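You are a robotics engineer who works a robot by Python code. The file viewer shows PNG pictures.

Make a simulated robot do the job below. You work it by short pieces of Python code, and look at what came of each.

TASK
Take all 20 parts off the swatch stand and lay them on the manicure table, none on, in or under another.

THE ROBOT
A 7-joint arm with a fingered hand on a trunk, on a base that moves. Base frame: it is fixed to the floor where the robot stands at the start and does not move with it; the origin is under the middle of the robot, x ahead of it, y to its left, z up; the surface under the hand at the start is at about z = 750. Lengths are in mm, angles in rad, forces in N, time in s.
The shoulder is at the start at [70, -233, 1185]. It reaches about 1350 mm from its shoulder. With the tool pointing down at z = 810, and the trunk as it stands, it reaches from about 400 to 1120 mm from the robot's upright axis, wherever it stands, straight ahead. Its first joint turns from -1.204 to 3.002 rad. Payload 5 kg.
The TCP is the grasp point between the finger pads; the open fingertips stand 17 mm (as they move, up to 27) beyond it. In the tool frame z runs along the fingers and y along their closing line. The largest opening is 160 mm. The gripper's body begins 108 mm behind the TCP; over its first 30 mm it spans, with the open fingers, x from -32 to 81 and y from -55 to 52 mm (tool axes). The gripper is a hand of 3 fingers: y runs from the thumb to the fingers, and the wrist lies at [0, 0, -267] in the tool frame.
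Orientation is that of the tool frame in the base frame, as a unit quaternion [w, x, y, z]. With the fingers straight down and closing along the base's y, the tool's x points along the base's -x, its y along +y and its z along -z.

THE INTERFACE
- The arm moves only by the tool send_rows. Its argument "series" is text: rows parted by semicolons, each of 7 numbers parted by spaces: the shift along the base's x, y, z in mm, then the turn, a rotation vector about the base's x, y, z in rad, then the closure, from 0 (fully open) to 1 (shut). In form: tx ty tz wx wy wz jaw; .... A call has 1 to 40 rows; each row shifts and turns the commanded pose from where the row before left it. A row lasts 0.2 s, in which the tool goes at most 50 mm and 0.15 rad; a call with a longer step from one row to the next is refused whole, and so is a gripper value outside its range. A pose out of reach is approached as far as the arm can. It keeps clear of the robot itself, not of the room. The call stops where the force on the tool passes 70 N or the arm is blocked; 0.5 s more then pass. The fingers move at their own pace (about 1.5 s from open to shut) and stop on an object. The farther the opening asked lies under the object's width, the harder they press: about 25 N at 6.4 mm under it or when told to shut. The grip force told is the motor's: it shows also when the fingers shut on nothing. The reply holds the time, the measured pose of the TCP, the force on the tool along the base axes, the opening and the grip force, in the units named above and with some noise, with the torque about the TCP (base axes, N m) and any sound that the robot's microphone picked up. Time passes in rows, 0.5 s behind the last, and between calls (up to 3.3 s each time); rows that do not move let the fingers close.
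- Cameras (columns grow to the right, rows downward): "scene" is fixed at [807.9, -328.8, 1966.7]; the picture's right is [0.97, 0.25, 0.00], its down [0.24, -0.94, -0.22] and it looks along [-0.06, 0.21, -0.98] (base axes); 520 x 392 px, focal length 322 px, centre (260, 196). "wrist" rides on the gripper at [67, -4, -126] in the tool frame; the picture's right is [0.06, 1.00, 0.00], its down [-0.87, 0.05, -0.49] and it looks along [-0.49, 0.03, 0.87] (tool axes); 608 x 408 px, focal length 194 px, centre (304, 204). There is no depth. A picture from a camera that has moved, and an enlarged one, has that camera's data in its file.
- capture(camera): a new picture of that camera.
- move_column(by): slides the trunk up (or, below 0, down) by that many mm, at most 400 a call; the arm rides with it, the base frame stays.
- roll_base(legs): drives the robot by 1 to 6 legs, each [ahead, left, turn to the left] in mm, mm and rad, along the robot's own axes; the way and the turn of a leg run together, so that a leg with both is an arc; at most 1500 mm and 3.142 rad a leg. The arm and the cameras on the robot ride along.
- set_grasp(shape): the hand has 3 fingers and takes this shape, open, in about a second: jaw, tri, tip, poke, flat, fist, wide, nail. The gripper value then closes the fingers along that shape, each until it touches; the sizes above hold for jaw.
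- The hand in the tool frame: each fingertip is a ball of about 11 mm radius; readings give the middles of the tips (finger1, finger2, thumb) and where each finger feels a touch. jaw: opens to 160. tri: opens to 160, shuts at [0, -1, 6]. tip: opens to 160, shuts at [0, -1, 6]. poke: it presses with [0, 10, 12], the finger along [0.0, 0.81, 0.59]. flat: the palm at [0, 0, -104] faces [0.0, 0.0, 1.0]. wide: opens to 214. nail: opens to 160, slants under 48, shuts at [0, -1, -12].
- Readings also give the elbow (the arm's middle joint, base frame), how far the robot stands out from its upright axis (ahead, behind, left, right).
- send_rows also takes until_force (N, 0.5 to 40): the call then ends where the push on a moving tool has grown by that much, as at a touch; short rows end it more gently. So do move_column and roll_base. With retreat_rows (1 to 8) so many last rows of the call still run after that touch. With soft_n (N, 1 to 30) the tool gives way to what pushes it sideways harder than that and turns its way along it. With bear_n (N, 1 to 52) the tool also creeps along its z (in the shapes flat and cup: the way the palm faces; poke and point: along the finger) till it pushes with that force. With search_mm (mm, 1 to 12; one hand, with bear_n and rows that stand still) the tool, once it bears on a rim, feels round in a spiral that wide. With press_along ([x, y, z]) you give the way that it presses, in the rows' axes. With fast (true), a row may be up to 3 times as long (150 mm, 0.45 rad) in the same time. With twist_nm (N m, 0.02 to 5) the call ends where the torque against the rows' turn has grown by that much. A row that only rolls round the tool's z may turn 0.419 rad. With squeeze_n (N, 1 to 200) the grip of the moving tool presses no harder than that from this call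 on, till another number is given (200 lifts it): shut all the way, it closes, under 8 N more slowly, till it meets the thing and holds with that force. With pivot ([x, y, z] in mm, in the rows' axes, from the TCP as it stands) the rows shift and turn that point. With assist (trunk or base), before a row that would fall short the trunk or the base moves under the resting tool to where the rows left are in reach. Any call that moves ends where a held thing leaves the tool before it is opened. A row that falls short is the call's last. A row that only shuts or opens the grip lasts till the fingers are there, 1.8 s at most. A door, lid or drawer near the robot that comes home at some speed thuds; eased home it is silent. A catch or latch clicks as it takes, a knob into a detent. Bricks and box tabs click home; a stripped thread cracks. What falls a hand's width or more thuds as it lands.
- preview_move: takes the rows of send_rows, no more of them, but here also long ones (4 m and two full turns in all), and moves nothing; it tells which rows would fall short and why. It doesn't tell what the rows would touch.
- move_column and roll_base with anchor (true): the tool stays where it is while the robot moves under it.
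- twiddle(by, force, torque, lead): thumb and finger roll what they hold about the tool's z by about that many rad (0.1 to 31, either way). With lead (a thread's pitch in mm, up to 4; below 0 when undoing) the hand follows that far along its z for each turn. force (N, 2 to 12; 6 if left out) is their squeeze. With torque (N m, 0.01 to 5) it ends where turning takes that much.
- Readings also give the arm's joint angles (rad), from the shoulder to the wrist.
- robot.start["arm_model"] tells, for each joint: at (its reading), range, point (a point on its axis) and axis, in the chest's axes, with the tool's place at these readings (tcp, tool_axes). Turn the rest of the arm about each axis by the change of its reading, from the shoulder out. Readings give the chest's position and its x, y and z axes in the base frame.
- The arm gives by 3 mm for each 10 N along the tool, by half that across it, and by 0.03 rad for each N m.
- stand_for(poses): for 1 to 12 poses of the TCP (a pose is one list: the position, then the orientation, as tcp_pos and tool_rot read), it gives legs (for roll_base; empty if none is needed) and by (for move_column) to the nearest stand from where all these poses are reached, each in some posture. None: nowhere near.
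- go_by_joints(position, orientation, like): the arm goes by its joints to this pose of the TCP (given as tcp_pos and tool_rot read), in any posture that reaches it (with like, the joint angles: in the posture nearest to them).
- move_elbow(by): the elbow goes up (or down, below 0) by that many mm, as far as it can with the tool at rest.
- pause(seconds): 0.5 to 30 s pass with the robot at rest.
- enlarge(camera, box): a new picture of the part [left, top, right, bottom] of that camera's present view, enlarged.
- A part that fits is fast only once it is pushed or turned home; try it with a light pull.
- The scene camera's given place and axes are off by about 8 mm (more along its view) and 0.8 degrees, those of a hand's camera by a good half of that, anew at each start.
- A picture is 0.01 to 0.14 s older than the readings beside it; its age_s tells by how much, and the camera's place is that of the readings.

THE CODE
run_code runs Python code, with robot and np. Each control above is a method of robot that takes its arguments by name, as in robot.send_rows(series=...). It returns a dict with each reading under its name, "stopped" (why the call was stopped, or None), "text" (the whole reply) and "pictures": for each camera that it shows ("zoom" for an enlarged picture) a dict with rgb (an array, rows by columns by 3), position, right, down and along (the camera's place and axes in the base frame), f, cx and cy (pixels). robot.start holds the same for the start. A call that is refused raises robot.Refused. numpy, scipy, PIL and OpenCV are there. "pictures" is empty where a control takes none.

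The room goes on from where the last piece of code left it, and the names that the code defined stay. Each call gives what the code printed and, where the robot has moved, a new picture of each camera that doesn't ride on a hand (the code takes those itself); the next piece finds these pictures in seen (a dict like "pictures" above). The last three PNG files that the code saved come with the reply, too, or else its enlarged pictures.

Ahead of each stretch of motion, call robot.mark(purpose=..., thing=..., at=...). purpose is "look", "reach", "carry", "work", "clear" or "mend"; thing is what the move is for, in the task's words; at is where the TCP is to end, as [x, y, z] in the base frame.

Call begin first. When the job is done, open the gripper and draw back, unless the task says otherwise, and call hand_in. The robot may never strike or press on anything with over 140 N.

Request:
begin()

```text
The code runs in /workdir/runs/start0.
time: 0.0
tcp_pos: [600.5, 347.5, 1078.8]
tool_rot: [-0.001, 0.0, 1.0, 0.0]
contact_force: [-0.3, -0.6, -0.9]
ft_torque: [0.0, -0.01, 0.0]
gripper_width: 159.8
grasp_force: 0.1
shape: jaw
fingertips: [[14.9, 89.6, 7.2], [-15.1, 89.9, 8.0], [0.6, -91.7, 5.2]]
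joint angles: [2.089, -0.204, -1.623, 1.468, -1.461, 0.517, 1.688]
elbow: [538.2, -81.6, 1451.5]
trunk travel left (down, up): [-575.0, 365.0]
robot x, y, heading: [2.3, -0.5, 0.002]
stands out: [656.0, 280.0, 451.0, 315.0]
chest position: [5.5, 0.9, 1184.6]
chest axes: [[1.0, 0.0, -0.0043], [0.0, 1.0, 0.0001], [0.0043, -0.0001, 1.0]]
at 0 s; pictures: scene
```

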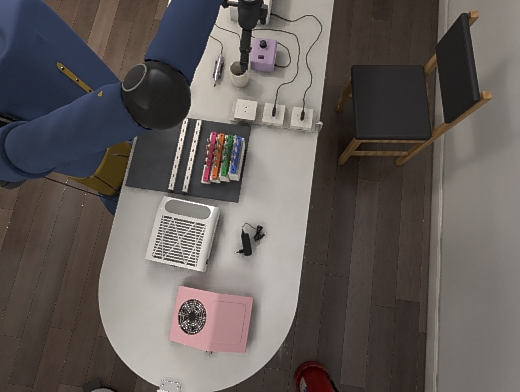

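```python
from PIL import Image
print(robot.start.keys())
print(robot.start['arm_model'])
r=robot.enlarge(camera='scene',box=[160,105,270,205]); z=r['pictures']['zoom']; print({k:v for k,v in z.items() if k!='rgb'}, z['rgb'].shape)
Image.fromarray(z['rgb']).save('z1.png')
r=robot.capture(camera='wrist'); w=r['pictures']['wrist']; print({k:v for k,v in w.items() if k!='rgb'})
Image.fromarray(w['rgb']).resize((1216,816),Image.LANCZOS).save('w.png')
r=robot.enlarge(camera='scene',box=[80,0,360,392]); z=r['pictures']['zoom'];Image.fromarray(z['rgb']).save('z2.png')
```

```text
dict_keys(['stopped', 'text', 'time', 'tcp_pos', 'tool_rot', 'contact_force', 'ft_torque', 'gripper_width', 'grasp_force', 'shape', 'fingertips', 'joint angles', 'elbow', 'trunk travel left (down, up)', 'robot x, y, heading', 'stands out', 'chest position', 'chest axes', 'pictures', 'arm_model'])
{'at': [2.08864, -0.20473, -1.62333, 1.46817, -1.46084, 0.51697, 1.68808], 'range': [[-1.15192, 2.96706], [-0.40143, 2.56563], [-2.56563, 2.56563], [0.03491, 2.51327], [-1.46608, 1.46608], [-2.00713, 2.00713], [-3.00197, 3.00197]], 'point': [[64.9, -145.2, 0.8], [64.9, -233.1, 0.8], [207.8, -198.9, 83.1], [535.8, -82.1, 269.5], [541.9, 343.1, 247.7], [588.8, 348.6, 166.1], [589.2, 348.6, 111.1]], 'axis': [[0.0, -1.0, 0.0001], [0.4987, -0.0001, -0.8668], [0.8487, 0.2033, 0.4883], [-0.5073, 0.0515, 0.8602], [0.8595, 0.102, 0.5008], [-0.1173, 0.9931, -0.0011], [0.0076, -0.0002, -1.0]], 'slides': [False, False, False, False, False, False, False], 'tcp': [590.8, 348.5, -100.6], 'tool_axes': [[-1.0, -0.0002, -0.0076], [-0.0002, 1.0, -0.0002], [0.0076, -0.0002, -1.0]]}
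{'position': array([ 807.9, -328.8, 1966.7]), 'right': array([0.9687, 0.2482, 0.    ]), 'down': array([ 0.242 , -0.9446, -0.2218]), 'along': array([-0.0551,  0.2149, -0.9751]), 'f': 1262.8, 'cx': 436.4, 'cy': 356.7, 'age_s': 0.033} (392, 520, 3)
{'position': array([ 533.6,  345.1, 1204.6]), 'right': array([-6.380e-02,  9.979e-01, -1.000e-04]), 'down': array([0.8696, 0.0556, 0.4905]), 'along': array([ 0.4895,  0.0311, -0.8714]), 'f': 194.2, 'cx': 304.0, 'cy': 204.0, 'age_s': 0.019}
at 0 s; pictures: z1.png, w.png, z2.png
```

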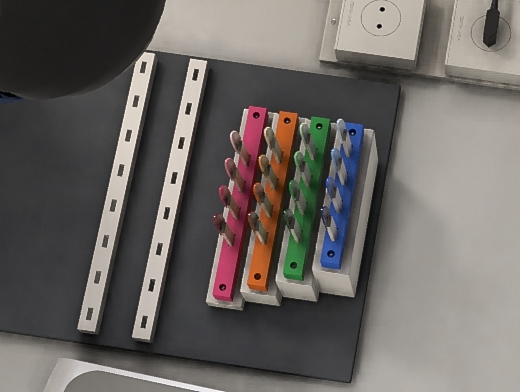

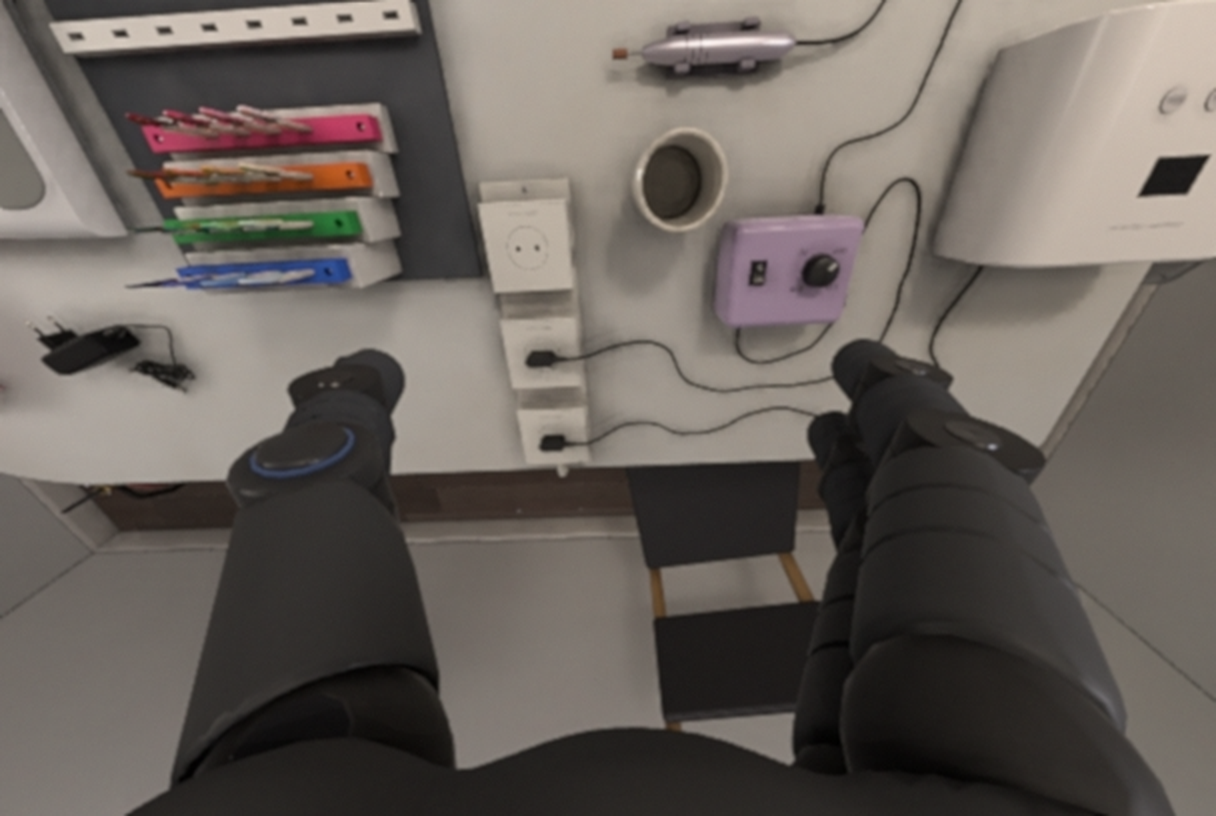

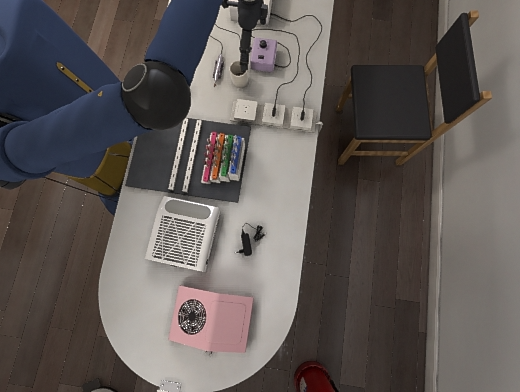

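```python
def zoom(cam,box,name,scale=2):
    r=robot.enlarge(camera=cam,box=box); z=r['pictures']['zoom']
    im=Image.fromarray(z['rgb']); im=im.resize((im.width*scale,im.height*scale),Image.LANCZOS); im.save(name)
    return z
S1=zoom('scene',[185,125,272,191],'z1.png')
W1=zoom('wrist',[50,30,220,160],'z2.png')
W2=zoom('wrist',[55,45,156,113],'z3.png')
for z in (S1,W1,W2): print({k:v for k,v in z.items() if k!='rgb'}, z['rgb'].shape)
```

```text
{'position': array([ 807.9, -328.8, 1966.7]), 'right': array([0.9687, 0.2482, 0.    ]), 'down': array([ 0.242 , -0.9446, -0.2218]), 'along': array([-0.0551,  0.2149, -0.9751]), 'f': 1913.4, 'cx': 447.1, 'cy': 421.7, 'age_s': 0.033} (392, 520, 3)
{'position': array([ 533.6,  345.1, 1204.6]), 'right': array([-6.380e-02,  9.979e-01, -1.000e-04]), 'down': array([0.8696, 0.0556, 0.4905]), 'along': array([ 0.4895,  0.0311, -0.8714]), 'f': 609.6, 'cx': 834.4, 'cy': 546.1, 'age_s': 0.019} (408, 608, 3)
{'position': array([ 533.6,  345.1, 1204.6]), 'right': array([-6.380e-02,  9.979e-01, -1.000e-04]), 'down': array([0.8696, 0.0556, 0.4905]), 'along': array([ 0.4895,  0.0311, -0.8714]), 'f': 1165.5, 'cx': 1495.0, 'cy': 954.0, 'age_s': 0.019} (408, 608, 3)
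at 0 s; pictures: z1.png, z2.png, z3.png
```

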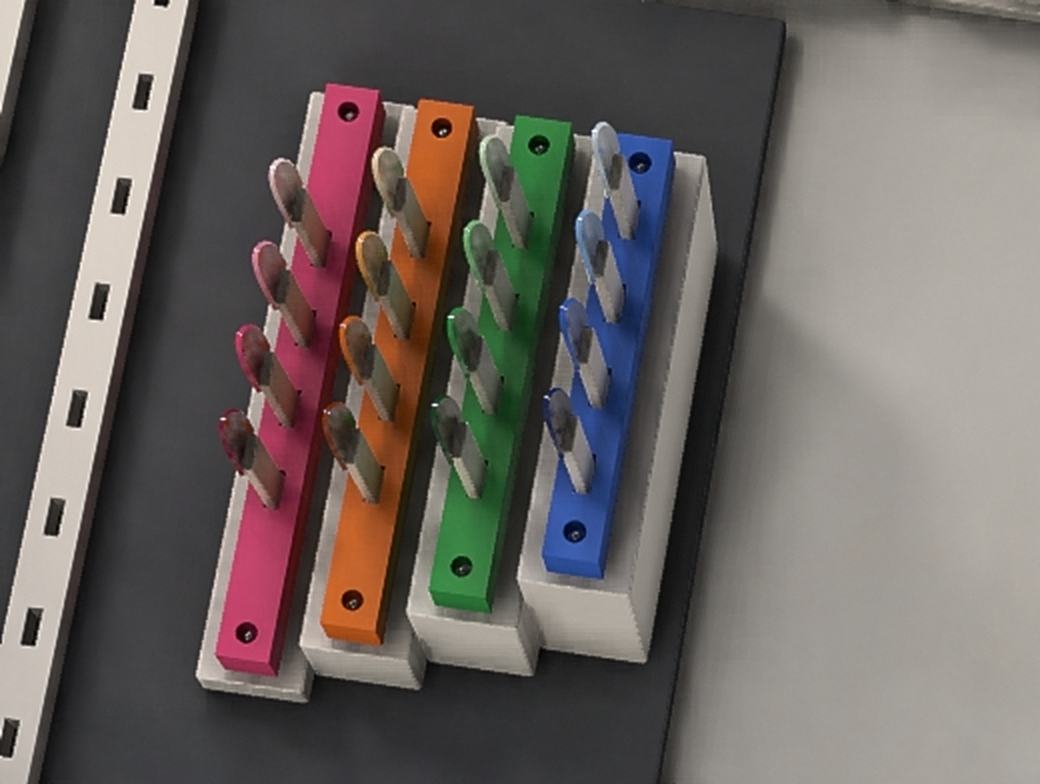

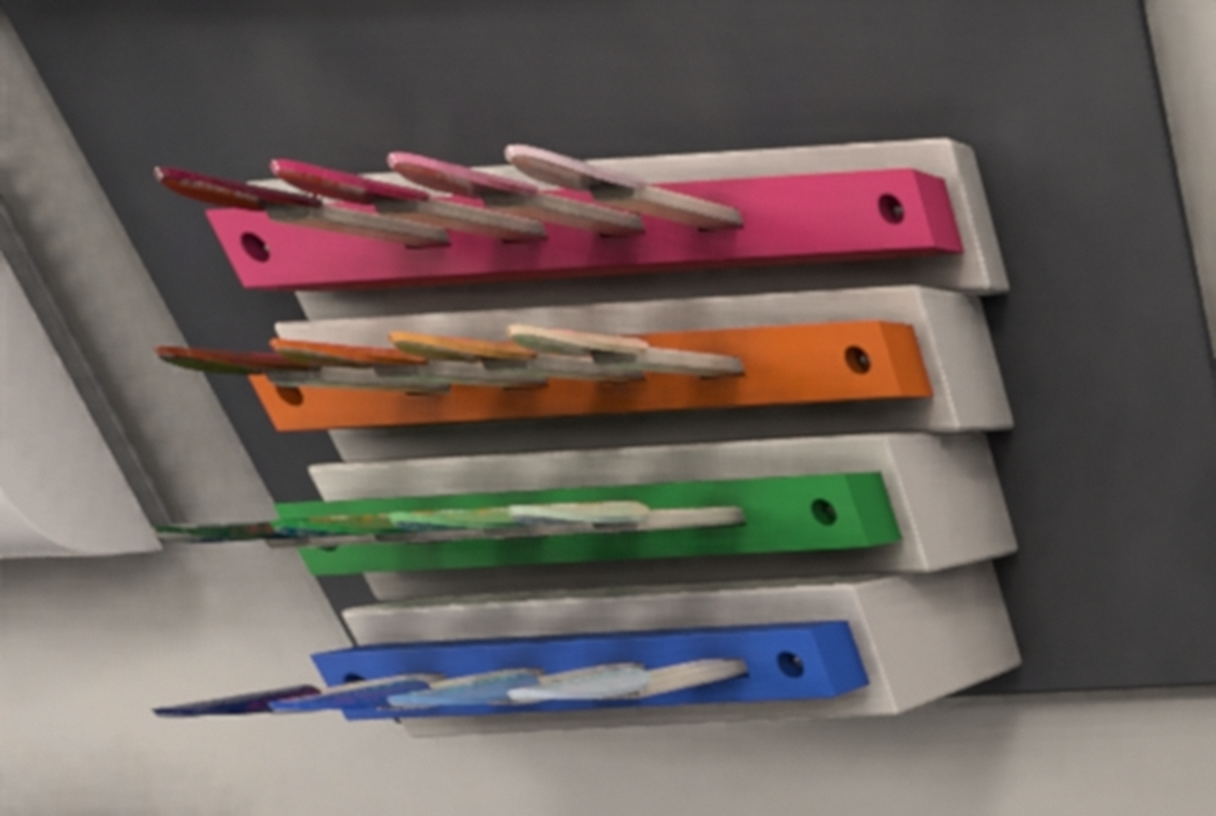

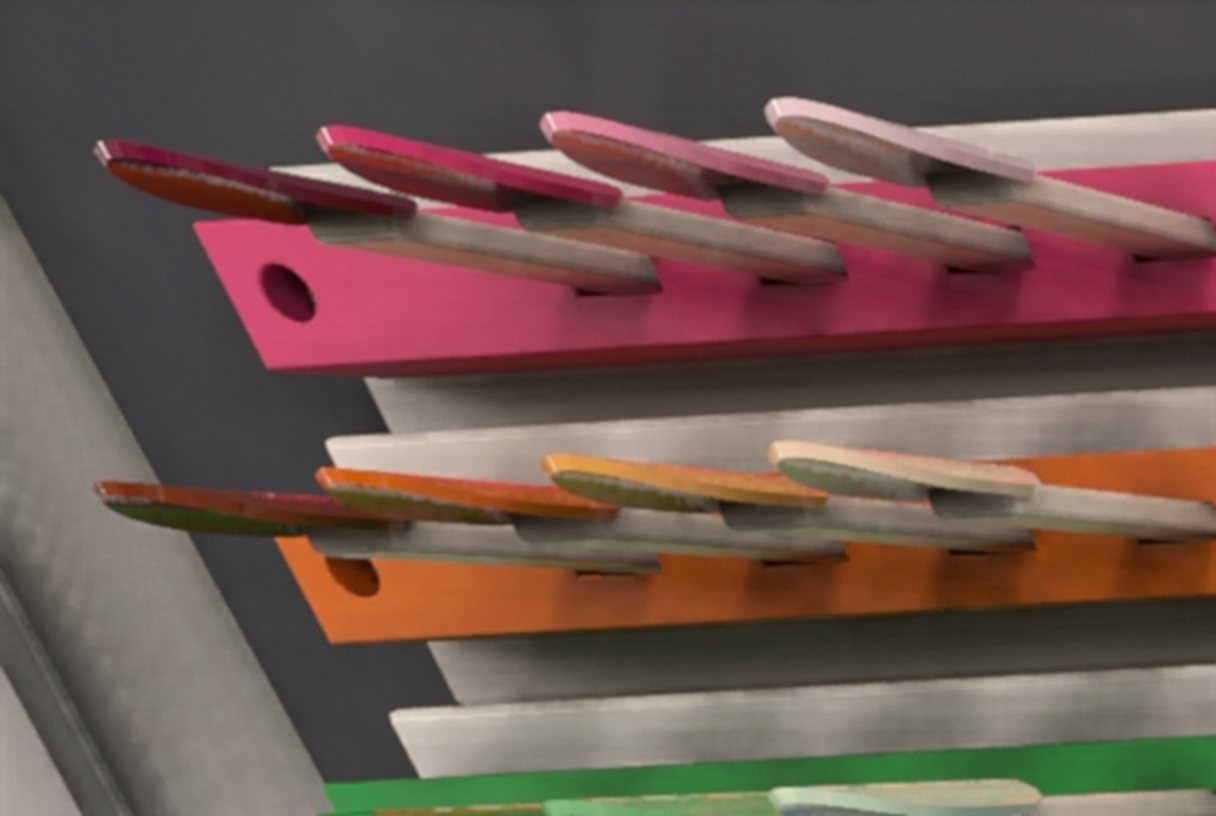

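```python
np.set_printoptions(precision=1,suppress=True,linewidth=150)
def ray(c,u,v,s=1):
    u=(u+0.5)/s-0.5 if False else u/s; v=v/s
    d=np.array(c['along'])+np.array(c['right'])*(u-c['cx'])/c['f']+np.array(c['down'])*(v-c['cy'])/c['f']
    return np.array(c['position'],float),d/np.linalg.norm(d)
def tri(*rays):
    A=np.zeros((3,3));b=np.zeros(3)
    for p,d in rays:
        M=np.eye(3)-np.outer(d,d);A+=M;b+=M@p
    x=np.linalg.solve(A,b)
    return x,[round(float(np.linalg.norm((np.eye(3)-np.outer(d,d))@(x-p))),1) for p,d in rays]
def onz(c,u,v,z,s=1):
    p,d=ray(c,u,v,s);return p+d*(z-p[2])/d[2]
def proj(c,P,s=1):
    q=np.array(P,float)-c['position'];w=q@c['along']
    return np.array([(q@c['right'])/w*c['f']+c['cx'],(q@c['down'])/w*c['f']+c['cy']])*s
pairs={'pinkH+':((348,111),(891,208)),'pinkH-':((246,633),(255,247)),'orH+':((442,127),(858,360)),'orH-':((352,600),(289,394)),'grH+':((538,144),(824,512)),'blH+':((640,162),(791,664)),
'p1':((283,160),(510,150)),'p2':((264,243),(392,158)),'p3':((248,326),(274,165)),'p4':((231,410),(157,173)),
'o1':((384,149),(511,330)),'o4':((335,403),(160,351)),'g1':((491,137),(512,511)),'b1':((602,123),(511,694)),'b4':((554,389),(156,711)),
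'basecornerblue+':((717,250),(1019,663)),'topcornerblue+':((705,156),(893,713)),'pinktop+-':((326,84),(914,170)),'pinktop++':((381,90),(940,251)),'pinktop--':((217,654),(207,211)),'pinktop-+':((274,660),(244,288))}
for k,(a,b) in pairs.items(): print(k,*tri(ray(S1,*a,2),ray(W1,*b,2)))
S0=robot.capture(camera='scene')['pictures']['scene']
W0=w
S2=zoom('scene',[200,110,340,290],'z1.png')
S3=zoom('scene',[100,100,260,220],'z2.png')
S4=zoom('scene',[80,200,340,392],'z3.png')
```

```text
pinkH+ [502.1 126.4 787.6] [2.7, 2.7]
pinkH- [521.8 -54.  788.8] [1.7, 1.7]
orH+ [539.2 120.1 809.3] [2.4, 2.4]
orH- [556.7 -40.6 810.9] [1.4, 1.4]
grH+ [575.9 113.5 831.1] [1.8, 1.8]
blH+ [612.8 107.2 852.5] [1.7, 1.7]
p1 [503.6  79.1 856.6] [4.0, 4.0]
p2 [506.2  51.4 856.6] [3.4, 3.4]
p3 [509.3  24.1 856.8] [3.3, 3.3]
p4 [512.3  -3.3 857.1] [3.1, 3.1]
o1 [538.7  82.2 877.6] [3.4, 3.4]
o4 [547.5   0.3 877.8] [2.9, 2.9]
g1 [574.1  85.6 898.9] [3.2, 3.2]
b1 [609.5  89.1 920.9] [2.9, 2.9]
b4 [618.1   6.8 920.7] [2.5, 2.5]
basecornerblue+ [629.  121.4 754.4] [1.8, 1.8]
topcornerblue+ [629.  121.2 834.5] [1.7, 1.7]
pinktop+- [492.6 134.2 786.6] [2.3, 2.3]
pinktop++ [510.7 136.8 786. ] [2.2, 2.2]
pinktop-- [514.4 -63.  788.9] [2.1, 2.1]
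pinktop-+ [532.6 -60.8 789.9] [2.4, 2.4]
at 0 s; pictures: z1.png, z2.png, z3.png
```

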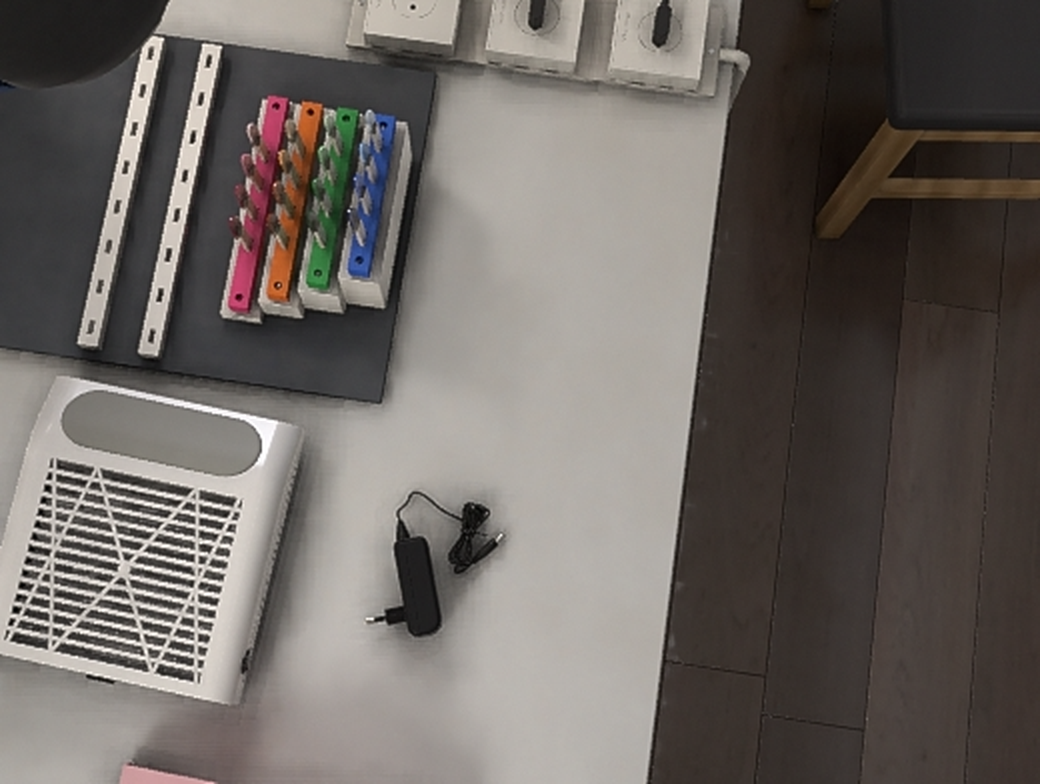

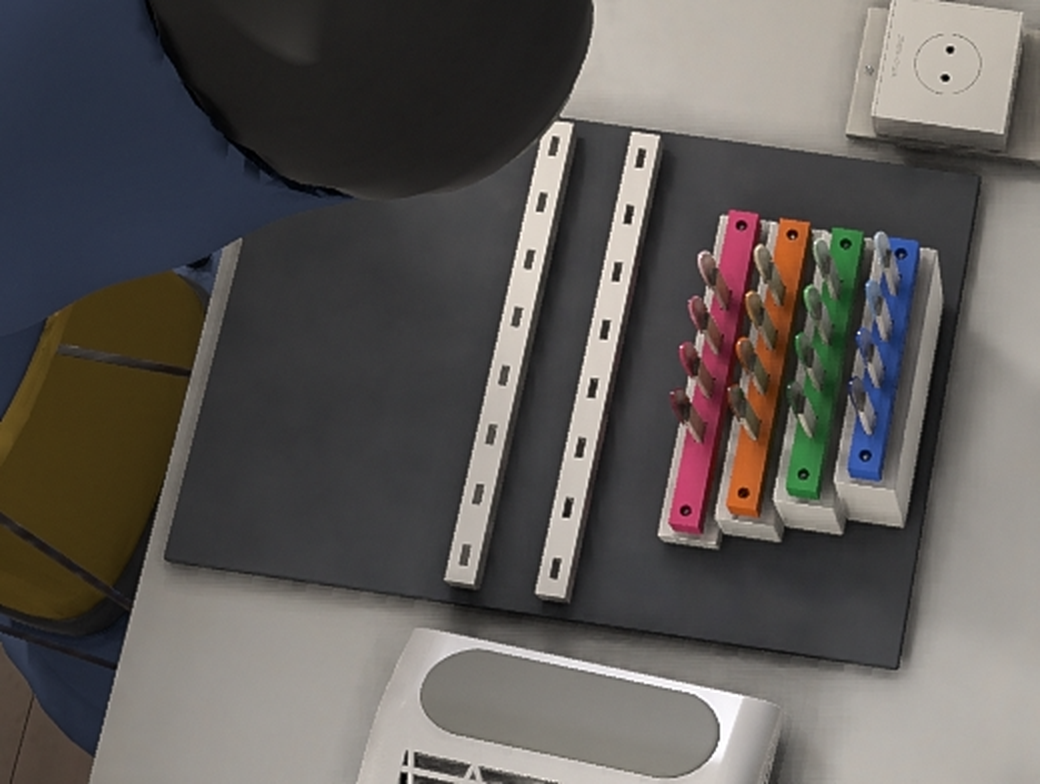

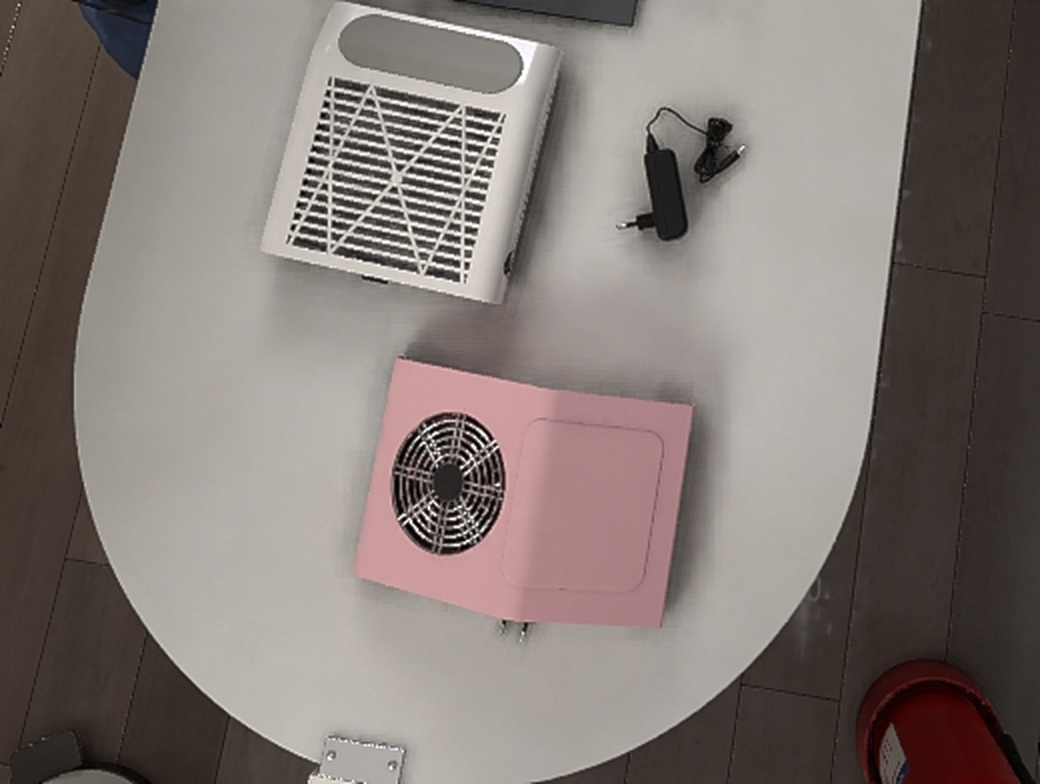

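```python
import cv2
def topdown(c,z,x0,x1,y0,y1,sc=1.5,grid=50,name='td.png'):
    xs=np.arange(x0,x1,1/sc); ys=np.arange(y1,y0,-1/sc)
    X,Y=np.meshgrid(xs,ys); P=np.stack([X,Y,np.full_like(X,z)],-1)-c['position']
    wv=P@c['along']; U=(P@c['right'])/wv*c['f']+c['cx']-0.5; V=(P@c['down'])/wv*c['f']+c['cy']-0.5
    im=cv2.remap(c['rgb'],U.astype('f4'),V.astype('f4'),cv2.INTER_CUBIC)
    im=np.ascontiguousarray(im)
    if grid:
        for x in range(int(np.ceil(x0/grid))*grid,int(x1),grid):
            u=int((x-x0)*sc); cv2.line(im,(u,0),(u,im.shape[0]),(0,200,255),1); cv2.putText(im,str(x),(u+2,12),0,0.4,(255,255,0),1)
        for y in range(int(np.ceil(y0/grid))*grid,int(y1),grid):
            v=int((y1-y)*sc); cv2.line(im,(0,v),(im.shape[1],v),(0,200,255),1); cv2.putText(im,str(y),(2,v-2),0,0.4,(255,255,0),1)
    if name: Image.fromarray(im).save(name)
    return im
Sz=robot.enlarge(camera='scene',box=[90,90,350,286])['pictures']['zoom']
topdown(Sz,750,150,1050,-500,300,1.3,100,'td.png')
W3=zoom('wrist',[110,80,211,148],'z2.png')
```

```text
at 0 s; pictures: td.png, z2.png
```

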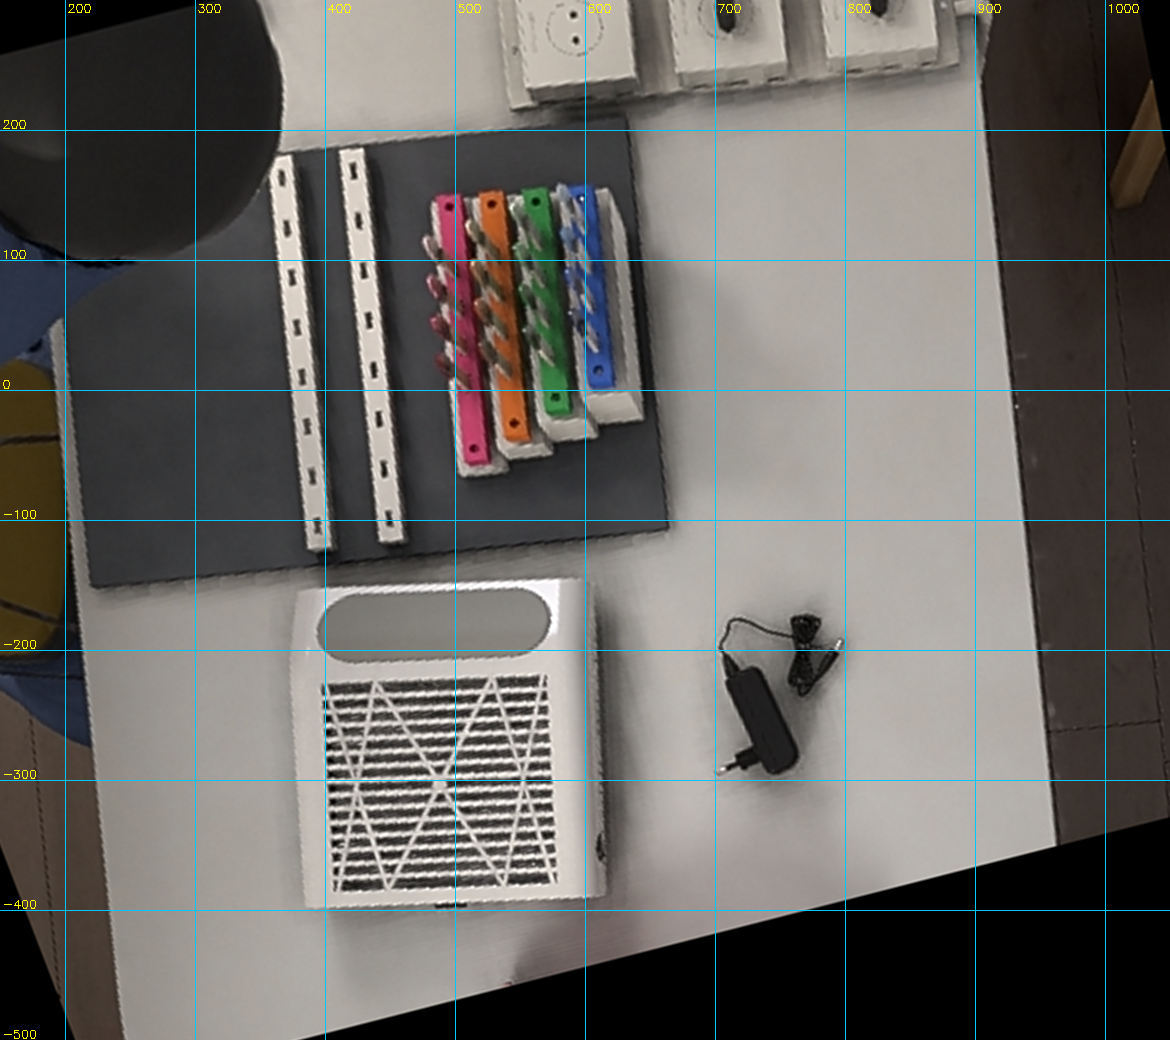

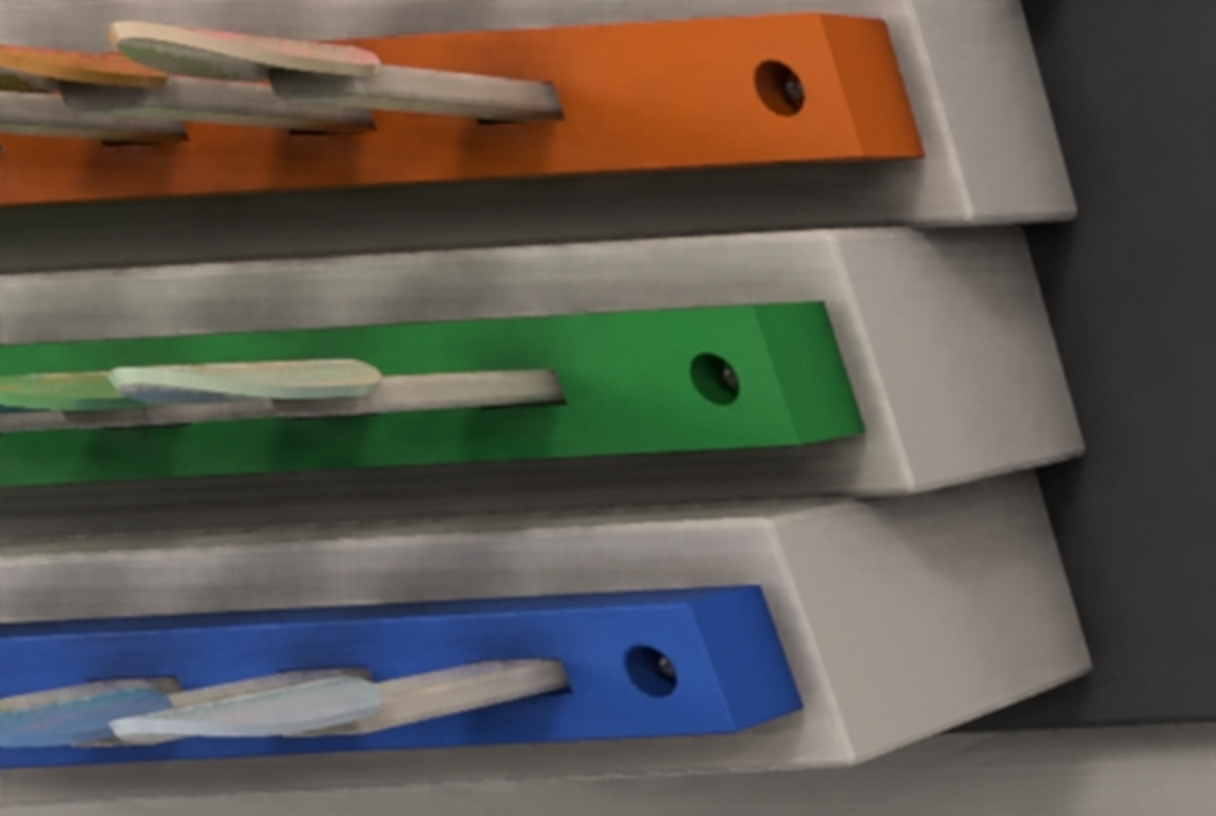

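```python
from scipy.spatial.transform import Rotation as Rot, Slerp
YAW=0.109
U=np.array([np.cos(YAW),np.sin(YAW),0]);V=np.array([-np.sin(YAW),np.cos(YAW),0]);Z=np.array([0,0,1.])
O=np.array([512,36.2,0])
def uv(P): q=np.array(P)-O; return np.array([q@U,q@V,q[2]])
for n,p,z in [('gtop-',(754,307),831),('gtop+',(799,444),831),('gbot-',(822,302),813),('gbot+',(864,432),813),('gt-',(833,234),813),('gt+',(912,490),813),('bt-',(773,520),834.5),('bt+',(851,763),834.5),('btop-',(690,604),852.5),('btop+',(733,732),852.5),('bbot-',(760,586),834.5),('bbot+',(801,707),834.5),('gslot',(565,403),831),('gslot',(482,407),831),('gslot',(553,369),831),('gtip',(112,378),899)]:
    print(n,uv(onz(W3,*p,z,2)))
def q2R(q): return Rot.from_quat([q[1],q[2],q[3],q[0]])
def R2q(R): q=R.as_quat(); return [q[3],q[0],q[1],q[2]]
def Rtool(tilt,sgn=1,roll=0,yaw=0):
    # tilt>0: fingers point toward +V ; sgn=+1: tool x = +V at tilt 0
    B=Rot.from_matrix(np.stack([sgn*V,sgn*U,-Z],1))
    return Rot.from_rotvec(Z*np.radians(yaw))*Rot.from_rotvec(V*np.radians(roll))*Rot.from_rotvec(U*np.radians(tilt))*B
def rowsto(p0,R0,p1,R1,j): 
    return ' '.join('%.3f'%x for x in list(np.array(p1)-p0)+list((R1*R0.inv()).as_rotvec())+[j])
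p0=np.array(robot.start['tcp_pos']);R0=q2R(robot.start['tool_rot'])
for name,sg,a,b in [('A',1,-30,55),('B',1,60,-25),('C',-1,30,-55),('D',-1,-60,25)]:
    seq=[(p0,R0),([612,60,960],Rtool(a,sg)),([612,60,905],Rtool(a,sg)),([780,150,800],Rtool(b,sg)),([780,150,765],Rtool(b,sg)),([506,30,900],Rtool(a,sg)),([506,30,840],Rtool(a,sg)),([800,-100,765],Rtool(b,sg))]
    s=';'.join(rowsto(np.array(seq[i][0]),seq[i][1],*seq[i+1],0.5) for i in range(len(seq)-1))
    try: print(name,robot.preview_move(series=s)['text'])
    except Exception as e: print(name,e)
```

```text
gtop- [ 61.2  78.6 831. ]
gtop+ [ 79.2  78.4 831. ]
gbot- [ 61.3  78.1 813. ]
gbot+ [ 79.2  78.1 813. ]
gt- [ 52.6  83.  813. ]
gt+ [ 87.6  82.7 813. ]
bt- [ 88.9  72.9 834.5]
bt+ [124.   72.  834.5]
btop- [ 97.7  68.2 852.5]
btop+ [115.5  67.6 852.5]
bbot- [ 97.9  67.6 834.5]
bbot+ [115.4  67.3 834.5]
gslot [ 72.3  46.4 831. ]
gslot [ 72.2  34.1 831. ]
gslot [ 67.8  46.5 831. ]
gtip [ 64.1  40.8 899. ]
A would fall short: row 1, 2, 3, 5, 6, 7 (row 1: joint 5, 7 at its end (1 is at the shoulder); short by 33.0 mm and 0.157 rad; another posture of the arm reaches the last pose; with assist the robot looks for a place from which the rows are in reach)
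fingertips at the last pose, as now bent (base frame): [[886.0, -75.0, 774.0], [888.0, -92.0, 749.0], [707.0, -105.0, 763.0]]
B every row is in reach
fingertips at the last pose, as now bent (base frame): [[887.0, -79.0, 753.0], [890.0, -106.0, 765.0], [707.0, -111.0, 761.0]]
C would fall short: row 3, 4, 5, 7 (row 3: joint 2, 5 at its end (1 is at the shoulder); short by 49.0 mm and 0.332 rad; the last pose is in reach with the trunk moved by 350.0 mm; with assist the robot looks for a place from which the rows are in reach)
fingertips at the last pose, as now bent (base frame): [[711.0, -123.0, 774.0], [709.0, -106.0, 749.0], [890.0, -93.0, 763.0]]
D would fall short: row 1, 2, 3, 5, 6, 7 (row 1: the arm would meet the robot's body; short by 211.0 mm and 1.292 rad; another posture of the arm reaches the last pose; with assist the robot looks for a place from which the rows are in reach)
fingertips at the last pose, as now bent (base frame): [[710.0, -119.0, 753.0], [707.0, -92.0, 765.0], [890.0, -87.0, 761.0]]
at 0 s; pictures: scene
```

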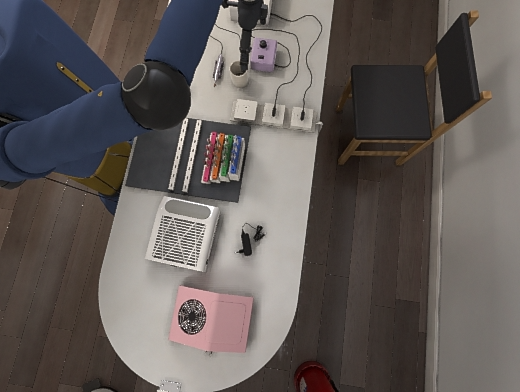

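```python
am=robot.start['arm_model']
AT=np.array(am['at']);RG=np.array(am['range']);PT=np.array(am['point']);AX=np.array(am['axis']);AX/=np.linalg.norm(AX,axis=1)[:,None]
TA=np.array(am['tool_axes']).T
CH=np.array(robot.start['chest position']);CA=np.array(robot.start['chest axes']).T
def fk(q,ch=None,ca=None):
    ch=CH if ch is None else ch; ca=CA if ca is None else ca
    R=np.eye(3);t=np.zeros(3);pts=[];axs=[]
    for i in range(7):
        pts.append(R@PT[i]+t);axs.append(R@AX[i])
        Ri=Rot.from_rotvec(AX[i]*(q[i]-AT[i])).as_matrix()
        t=R@(PT[i]-Ri@PT[i])+t;R=R@Ri
    return ca@(R@np.array(am['tcp'])+t)+ch, ca@R@TA, np.array(pts)@ca.T+ch, np.array(axs)@ca.T
from scipy.optimize import least_squares
def ik(p,R,q0,ch=None,wreg=1.0):
    mid=RG.mean(1);half=(RG[:,1]-RG[:,0])/2
    def f(q):
        pp,RR,_,_=fk(q,ch)
        return np.r_[pp-p,300*Rot.from_matrix(RR@R.as_matrix().T).as_rotvec(),wreg*((q-mid)/half)**3]
    s=least_squares(f,np.clip(q0,RG[:,0]+1e-3,RG[:,1]-1e-3),bounds=(RG[:,0],RG[:,1]))
    return s.x,np.linalg.norm(s.fun[:6])
np.set_printoptions(precision=2,suppress=True,linewidth=150)
print(fk(AT)[0])
for sg in (1,-1):
  for P in ([612,60,905],[506,30,840],[780,150,765],[800,-50,765]):
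    print(sg,P)
    for t in (-60,-45,-30,0,30,45,60):
        q0=np.array([1.3,0.2,-1.0,1.5,-0.5,0.3,2.0 if sg==1 else -1])
        q,e=ik(np.array(P),Rtool(t,sg),q0)
        print('  ',t,q,round(e,1),'margin',np.minimum(q-RG[:,0],RG[:,1]-q).min().round(2),'elbow',fk(q)[2][3].round(0))
```

```text
[ 595.87  349.41 1081.49]
1 [612, 60, 905]
   -60 [ 2.2  -0.4  -2.33  1.74 -1.47  0.63  3.  ] 72.1 margin 0.0 elbow [ 494.   12. 1463.]
   -45 [ 2.18 -0.4  -2.3   1.68 -1.47  0.66  3.  ] 27.5 margin 0.0 elbow [ 499.   13. 1456.]
   -30 [ 2.1  -0.16 -2.12  1.74 -1.47  0.53  3.  ] 41.2 margin 0.0 elbow [ 554. -112. 1447.]
   0 [ 1.78  0.32 -1.65  1.95 -1.47  0.22  3.  ] 34.6 margin 0.0 elbow [ 604. -375. 1293.]
   30 [ 1.65  0.64 -1.6   2.12 -1.04  0.15  3.  ] 0.0 margin 0.0 elbow [ 542. -538. 1221.]
   45 [ 1.38  0.76 -1.36  2.13 -0.96  0.16  2.85] 0.0 margin 0.15 elbow [ 495. -594. 1109.]
   60 [ 1.05  0.81 -1.09  2.11 -0.89  0.23  2.7 ] 0.0 margin 0.3 elbow [ 437. -616.  997.]
1 [506, 30, 840]
   -60 [ 2.11 -0.4  -2.32  1.82 -1.47  0.67  3.  ] 108.8 margin 0.0 elbow [ 519.   13. 1421.]
   -45 [ 2.09 -0.4  -2.28  1.77 -1.47  0.68  3.  ] 93.4 margin 0.0 elbow [ 522.   13. 1414.]
   -30 [ 1.99 -0.12 -2.09  1.87 -1.47  0.5   3.  ] 104.2 margin 0.0 elbow [ 583. -133. 1395.]
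   0 [ 1.6   0.44 -1.59  2.15 -1.47  0.11  3.  ] 77.6 margin 0.0 elbow [ 595. -437. 1197.]
   30 [ 1.07  0.64 -1.03  2.33 -1.47 -0.08  3.  ] 6.2 margin 0.0 elbow [ 492. -542.  978.]
   45 [ 1.24  0.87 -1.39  2.34 -0.9   0.01  2.84] 0.0 margin 0.16 elbow [ 441. -638. 1065.]
   60 [ 0.86  0.93 -1.09  2.3  -0.82  0.12  2.63] 0.0 margin 0.22 elbow [ 357. -663.  963.]
1 [780, 150, 765]
   -60 [ 1.85 -0.4  -2.39  1.3  -1.47  0.33  2.9 ] 120.3 margin 0.0 elbow [ 565.   11. 1301.]
   -45 [ 1.83 -0.4  -2.36  1.22 -1.47  0.38  2.86] 55.2 margin 0.0 elbow [ 566.   12. 1291.]
   -30 [ 1.83 -0.38 -2.33  1.16 -1.42  0.44  2.83] 0.0 margin 0.02 elbow [ 571.    3. 1289.]
   0 [ 1.74  0.05 -1.97  1.45 -1.2   0.21  2.87] 0.0 margin 0.13 elbow [ 628. -226. 1265.]
   30 [ 1.43  0.38 -1.58  1.58 -1.05  0.12  2.65] 0.0 margin 0.35 elbow [ 600. -406. 1111.]
   45 [ 1.23  0.47 -1.38  1.58 -0.97  0.17  2.51] 0.0 margin 0.49 elbow [ 561. -454. 1021.]
   60 [ 1.04  0.5  -1.19  1.55 -0.9   0.28  2.37] 0.0 margin 0.56 elbow [ 516. -473.  940.]
1 [800, -50, 765]
   -60 [ 1.87 -0.33 -2.57  1.41 -1.47  0.31  2.89] 51.0 margin 0.0 elbow [ 580.  -28. 1308.]
   -45 [ 1.86 -0.27 -2.51  1.36 -1.45  0.35  2.84] 0.0 margin 0.02 elbow [ 592.  -62. 1308.]
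   -30 [ 1.89 -0.06 -2.35  1.48 -1.33  0.27  2.85] 0.0 margin 0.13 elbow [ 610. -170. 1334.]
   0 [ 1.78  0.36 -2.03  1.62 -1.18  0.17  2.72] 0.0 margin 0.29 elbow [ 600. -397. 1279.]
   30 [ 1.49  0.66 -1.66  1.64 -1.03  0.26  2.48] 0.0 margin 0.44 elbow [ 536. -546. 1143.]
   45 [ 1.3   0.73 -1.47  1.6  -0.95  0.38  2.36] 0.0 margin 0.51 elbow [ 498. -581. 1073.]
   60 [ 1.12  0.76 -1.3   1.54 -0.89  0.54  2.26] 0.0 margin 0.57 elbow [ 464. -593. 1006.]
-1 [612, 60, 905]
   -60 [ 2.2  -0.4  -2.3   1.78 -1.47  0.6   0.  ] 64.1 margin 0.0 elbow [ 495.   13. 1462.]
   -45 [ 2.2  -0.4  -2.29  1.74 -1.42  0.63  0.  ] 0.0 margin 0.0 elbow [ 493.   13. 1465.]
   -30 [ 2.24 -0.21 -2.22  1.86 -1.22  0.55  0.1 ] 0.0 margin 0.19 elbow [ 511.  -84. 1502.]
   0 [ 2.09  0.23 -2.02  2.04 -1.06  0.31  0.09] 0.0 margin 0.4 elbow [ 560. -329. 1446.]
   30 [ 1.74  0.64 -1.71  2.13 -0.94  0.18 -0.12] 0.0 margin 0.38 elbow [ 539. -536. 1259.]
   45 [ 1.48  0.77 -1.51  2.14 -0.85  0.19 -0.27] 0.0 margin 0.38 elbow [ 497. -598. 1150.]
   60 [ 1.2   0.85 -1.29  2.12 -0.75  0.25 -0.41] 0.0 margin 0.39 elbow [ 445. -630. 1049.]
-1 [506, 30, 840]
   -60 [ 2.08 -0.4  -2.24  1.95 -1.47  0.58  0.27] 54.1 margin 0.0 elbow [ 523.   14. 1411.]
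   -45 [ 2.14 -0.4  -2.23  1.98 -1.33  0.56  0.32] 0.0 margin 0.0 elbow [ 509.   15. 1438.]
   -30 [ 2.15 -0.2  -2.16  2.1  -1.2   0.42  0.38] 0.0 margin 0.2 elbow [ 538.  -89. 1464.]
   0 [ 2.01  0.25 -2.02  2.28 -1.05  0.12  0.28] 0.0 margin 0.24 elbow [ 578. -339. 1403.]
   30 [ 1.61  0.72 -1.71  2.35 -0.95 -0.03 -0.07] 0.0 margin 0.16 elbow [ 518. -573. 1197.]
   45 [ 1.3   0.88 -1.47  2.34 -0.85  0.01 -0.3 ] 0.0 margin 0.17 elbow [ 445. -640. 1085.]
   60 [ 0.96  0.96 -1.21  2.3  -0.74  0.13 -0.5 ] 0.0 margin 0.21 elbow [ 367. -671.  994.]
-1 [780, 150, 765]
   -60 [ 1.86 -0.4  -2.39  1.3  -1.47  0.33 -0.25] 120.3 margin 0.0 elbow [ 565.   11. 1301.]
   -45 [ 1.83 -0.4  -2.36  1.22 -1.47  0.38 -0.28] 55.2 margin 0.0 elbow [ 566.   12. 1291.]
   -30 [ 1.85 -0.4  -2.37  1.17 -1.38  0.49 -0.29] 0.0 margin 0.0 elbow [ 565.   11. 1299.]
   0 [ 1.8   0.02 -2.07  1.47 -1.11  0.28 -0.23] 0.0 margin 0.36 elbow [ 622. -213. 1295.]
   30 [ 1.53  0.38 -1.73  1.59 -0.92  0.19 -0.43] 0.0 margin 0.55 elbow [ 606. -404. 1156.]
   45 [ 1.34  0.48 -1.56  1.6  -0.83  0.24 -0.56] 0.0 margin 0.64 elbow [ 572. -460. 1070.]
   60 [ 1.16  0.54 -1.4   1.57 -0.73  0.35 -0.69] 0.0 margin 0.73 elbow [ 532. -488.  991.]
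-1 [800, -50, 765]
   -60 [ 1.87 -0.33 -2.57  1.41 -1.47  0.31 -0.25] 51.0 margin 0.0 elbow [ 580.  -28. 1308.]
   -45 [ 1.87 -0.28 -2.54  1.37 -1.42  0.37 -0.29] 0.0 margin 0.03 elbow [ 589.  -54. 1313.]
   -30 [ 1.91 -0.09 -2.4   1.49 -1.29  0.31 -0.27] 0.0 margin 0.17 elbow [ 605. -159. 1345.]
   0 [ 1.82  0.34 -2.1   1.63 -1.11  0.21 -0.4 ] 0.0 margin 0.36 elbow [ 599. -387. 1300.]
   30 [ 1.55  0.65 -1.76  1.64 -0.96  0.29 -0.63] 0.0 margin 0.51 elbow [ 539. -544. 1168.]
   45 [ 1.38  0.74 -1.6   1.61 -0.86  0.42 -0.74] 0.0 margin 0.6 elbow [ 502. -583. 1100.]
   60 [ 1.21  0.78 -1.45  1.55 -0.77  0.58 -0.82] 0.0 margin 0.7 elbow [ 470. -600. 1038.]
at 0 s; pictures: none, as the robot has not moved
```

```python
def W(u,v,z): return O+U*u+V*v+Z*z
robot.mark(purpose='reach',thing='light blue swatch stick',at=[610,93,908])
r=robot.set_grasp(shape='tip'); print(r['text'])
last=r
p0=np.array(r['tcp_pos']);R0=q2R(r['tool_rot'])
for a,b in [(-35,45),(-40,45)]:
    seq=[(p0,R0),(W(103,70,960),Rtool(a,-1)),(W(103,42,905),Rtool(a,-1)),(W(103,42,950),Rtool(a,-1)),(W(330,80,800),Rtool(b,-1)),(W(330,80,765),Rtool(b,-1)),(W(0,42,900),Rtool(a,-1)),(W(0,42,840),Rtool(a,-1)),(W(0,42,950),Rtool(a,-1)),(W(200,-100,765),Rtool(b,-1))]
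    s=';'.join(rowsto(np.array(seq[i][0]),seq[i][1],*seq[i+1],0.8) for i in range(len(seq)-1))
    try: print(a,b,robot.preview_move(series=s)['text'])
    except Exception as e: print(e)
w=robot.capture(camera='wrist')['pictures']['wrist']
Image.fromarray(w['rgb']).resize((1216,816),Image.LANCZOS).save('w.png')
print(uv([664,-106,750]),uv([935,-100,750]),uv([905,200,750]),uv([880,248,750]),uv([720,-175,750]))
```

```text
time: 0.9
tcp_pos: [600.7, 347.2, 1078.7]
tool_rot: [-0.001, 0.0, 1.0, 0.0]
contact_force: [-0.8, -0.4, -0.1]
ft_torque: [0.02, -0.05, 0.01]
gripper_width: 159.8
grasp_force: 0.0
shape: tip
fingertips: [[14.9, 89.6, 7.2], [-15.1, 89.9, 8.0], [0.6, -91.7, 5.2]]
joint angles: [2.087, -0.204, -1.623, 1.468, -1.461, 0.518, 1.688]
elbow: [541.0, -80.7, 1449.9]
trunk travel left (down, up): [-575.0, 365.0]
robot x, y, heading: [2.3, -0.5, 0.002]
stands out: [656.0, 280.0, 450.0, 315.0]
chest position: [5.5, 0.9, 1184.6]
chest axes: [[1.0, 0.0, -0.0043], [0.0, 1.0, 0.0001], [0.0043, -0.0001, 1.0]]
-35 45 every row is in reach
fingertips at the last pose, as now bent (base frame): [[631.0, -56.0, 750.0], [629.0, -35.0, 771.0], [811.0, -27.0, 762.0]]
-40 45 would fall short: row 1, 2 (row 1: the arm would meet the robot's body; short by 95.0 mm and 0.663 rad; another posture of the arm reaches the last pose; with assist the robot looks for a place from which the rows are in reach)
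fingertips at the last pose, as now bent (base frame): [[631.0, -56.0, 750.0], [629.0, -35.0, 771.0], [811.0, -27.0, 762.0]]
[ 135.63 -157.89  750.  ] [ 405.67 -181.41  750.  ] [408.49 120.08 750.  ] [388.86 170.51 750.  ] [ 183.79 -232.57  750.  ]
at 1 s; pictures: scene, w.png
```

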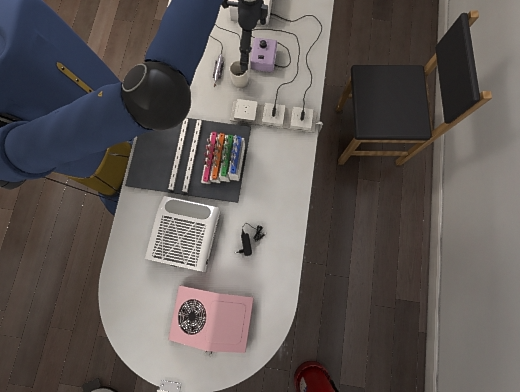

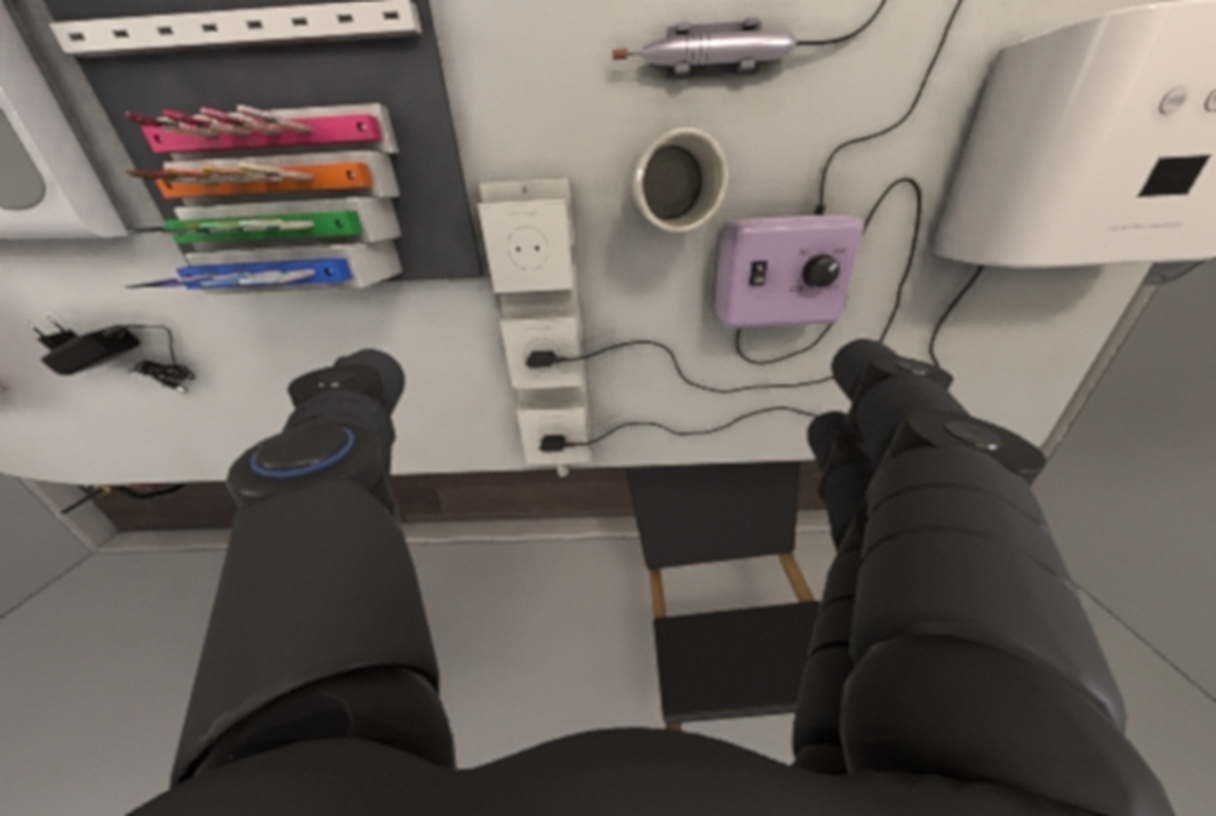

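```python
from scipy.ndimage import gaussian_filter1d
class St: pass
st=St(); st.p=np.array(last['tcp_pos'],float); st.R=q2R(last['tool_rot']); st.j=0.0; st.r=last
LOG=[]
def plan(wps,vmax=45,wmax=0.14,blend=12,acc=0.45):
    """wps: list of (pos,R or None,jaw or None[,speed factor]); smooth rows from the commanded pose"""
    P=[st.p];Rs=[st.R];J=[st.j];F=[]
    for w_ in wps:
        P.append(np.array(w_[0],float));Rs.append(w_[1] if w_[1] is not None else Rs[-1]);J.append(w_[2] if w_[2] is not None else J[-1]);F.append(w_[3] if len(w_)>3 else 1.0)
    P=np.array(P)
    T=[max(np.linalg.norm(P[i+1]-P[i])/vmax,(Rs[i+1]*Rs[i].inv()).magnitude()/wmax,1e-3)/F[i] for i in range(len(F))]
    t=np.r_[0,np.cumsum(T)]
    dt=0.02; pad=3*acc
    n=int(np.ceil(t[-1]+2*min(pad,1.0)-0.3)); n=max(n,1)
    tt=np.arange(-4,t[-1]+4,dt); tc=np.clip(tt,0,t[-1])
    Pd=np.stack([np.interp(tc,t,P[:,k]) for k in range(3)],1)
    Q=Slerp(t,Rot.concatenate(Rs))(tc).as_quat()
    for i in range(1,len(Q)):
        if Q[i]@Q[i-1]<0: Q[i]=-Q[i]
    Jd=np.interp(tc,t,J)
    Pd=gaussian_filter1d(Pd,acc/dt,axis=0,mode='nearest');Q=gaussian_filter1d(Q,acc/dt,axis=0,mode='nearest')
    m=min(1.6*acc,1.0); n=max(1,int(np.ceil(t[-1]+2*m-0.15)))
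    ts=np.linspace(-m,t[-1]+m,n+1)[1:]
    out=[]
    for k,x in enumerate(ts):
        i=int(round((x+4)/dt))
        out.append((Pd[i],Rot.from_quat(Q[i]),Jd[i]) if k<n-1 else (P[-1],Rs[-1],J[-1]))
    return out
def series(poses,p=None,R=None):
    p=st.p if p is None else p; R=st.R if R is None else R; rows=[]
    for (q,S,j) in poses:
        rows.append(' '.join(['%.2f'%x for x in (q-p)]+['%.4f'%x for x in (S*R.inv()).as_rotvec()]+['%.4f'%j])); p,R=q,S
    return '; '.join(rows)
def brief(r):
    print('t',r['time'],'pos',r['tcp_pos'],'uv',uv(r['tcp_pos']).round(1),'F',r['contact_force'],'w',r['gripper_width'],'g',r['grasp_force'],'stop',r['stopped'])
def send(poses,quiet=False,**kw):
    r=robot.send_rows(series=series(poses),**kw); st.r=r; LOG.append(r['text'])
    st.j=poses[-1][2]
    if r['stopped']: st.p=np.array(r['tcp_pos'],float); st.R=q2R(r['tool_rot'])
    else: st.p=np.array(poses[-1][0],float); st.R=poses[-1][1]
    if not quiet: brief(r)
    return r
def prev(poses): 
    t=robot.preview_move(series=series(poses))['text']; return t
def wpic(name='w.png',box=None):
    c=robot.capture(camera='wrist')['pictures']['wrist'] if box is None else robot.enlarge(camera='wrist',box=box)['pictures']['zoom']
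    if name: Image.fromarray(c['rgb']).resize((1216,816),Image.LANCZOS).save(name)
    c['tcp']=np.array(st.r['tcp_pos']);c['rot']=q2R(st.r['tool_rot'])
    return c
RP=Rtool(-35,-1)
def tcp_for(G,R): return np.array(G)-R.apply([0,-1,6])
G=W(103,42,903)
ps=plan([(tcp_for(G+V*35+Z*55,RP),RP,0.8)])
print(len(ps),prev(ps))
```

```text
14 every row is in reach
fingertips at the last pose, as now bent (base frame): [[515.0, 102.0, 967.0], [512.0, 127.0, 949.0], [695.0, 136.0, 960.0]]
at 1 s; pictures: scene
```

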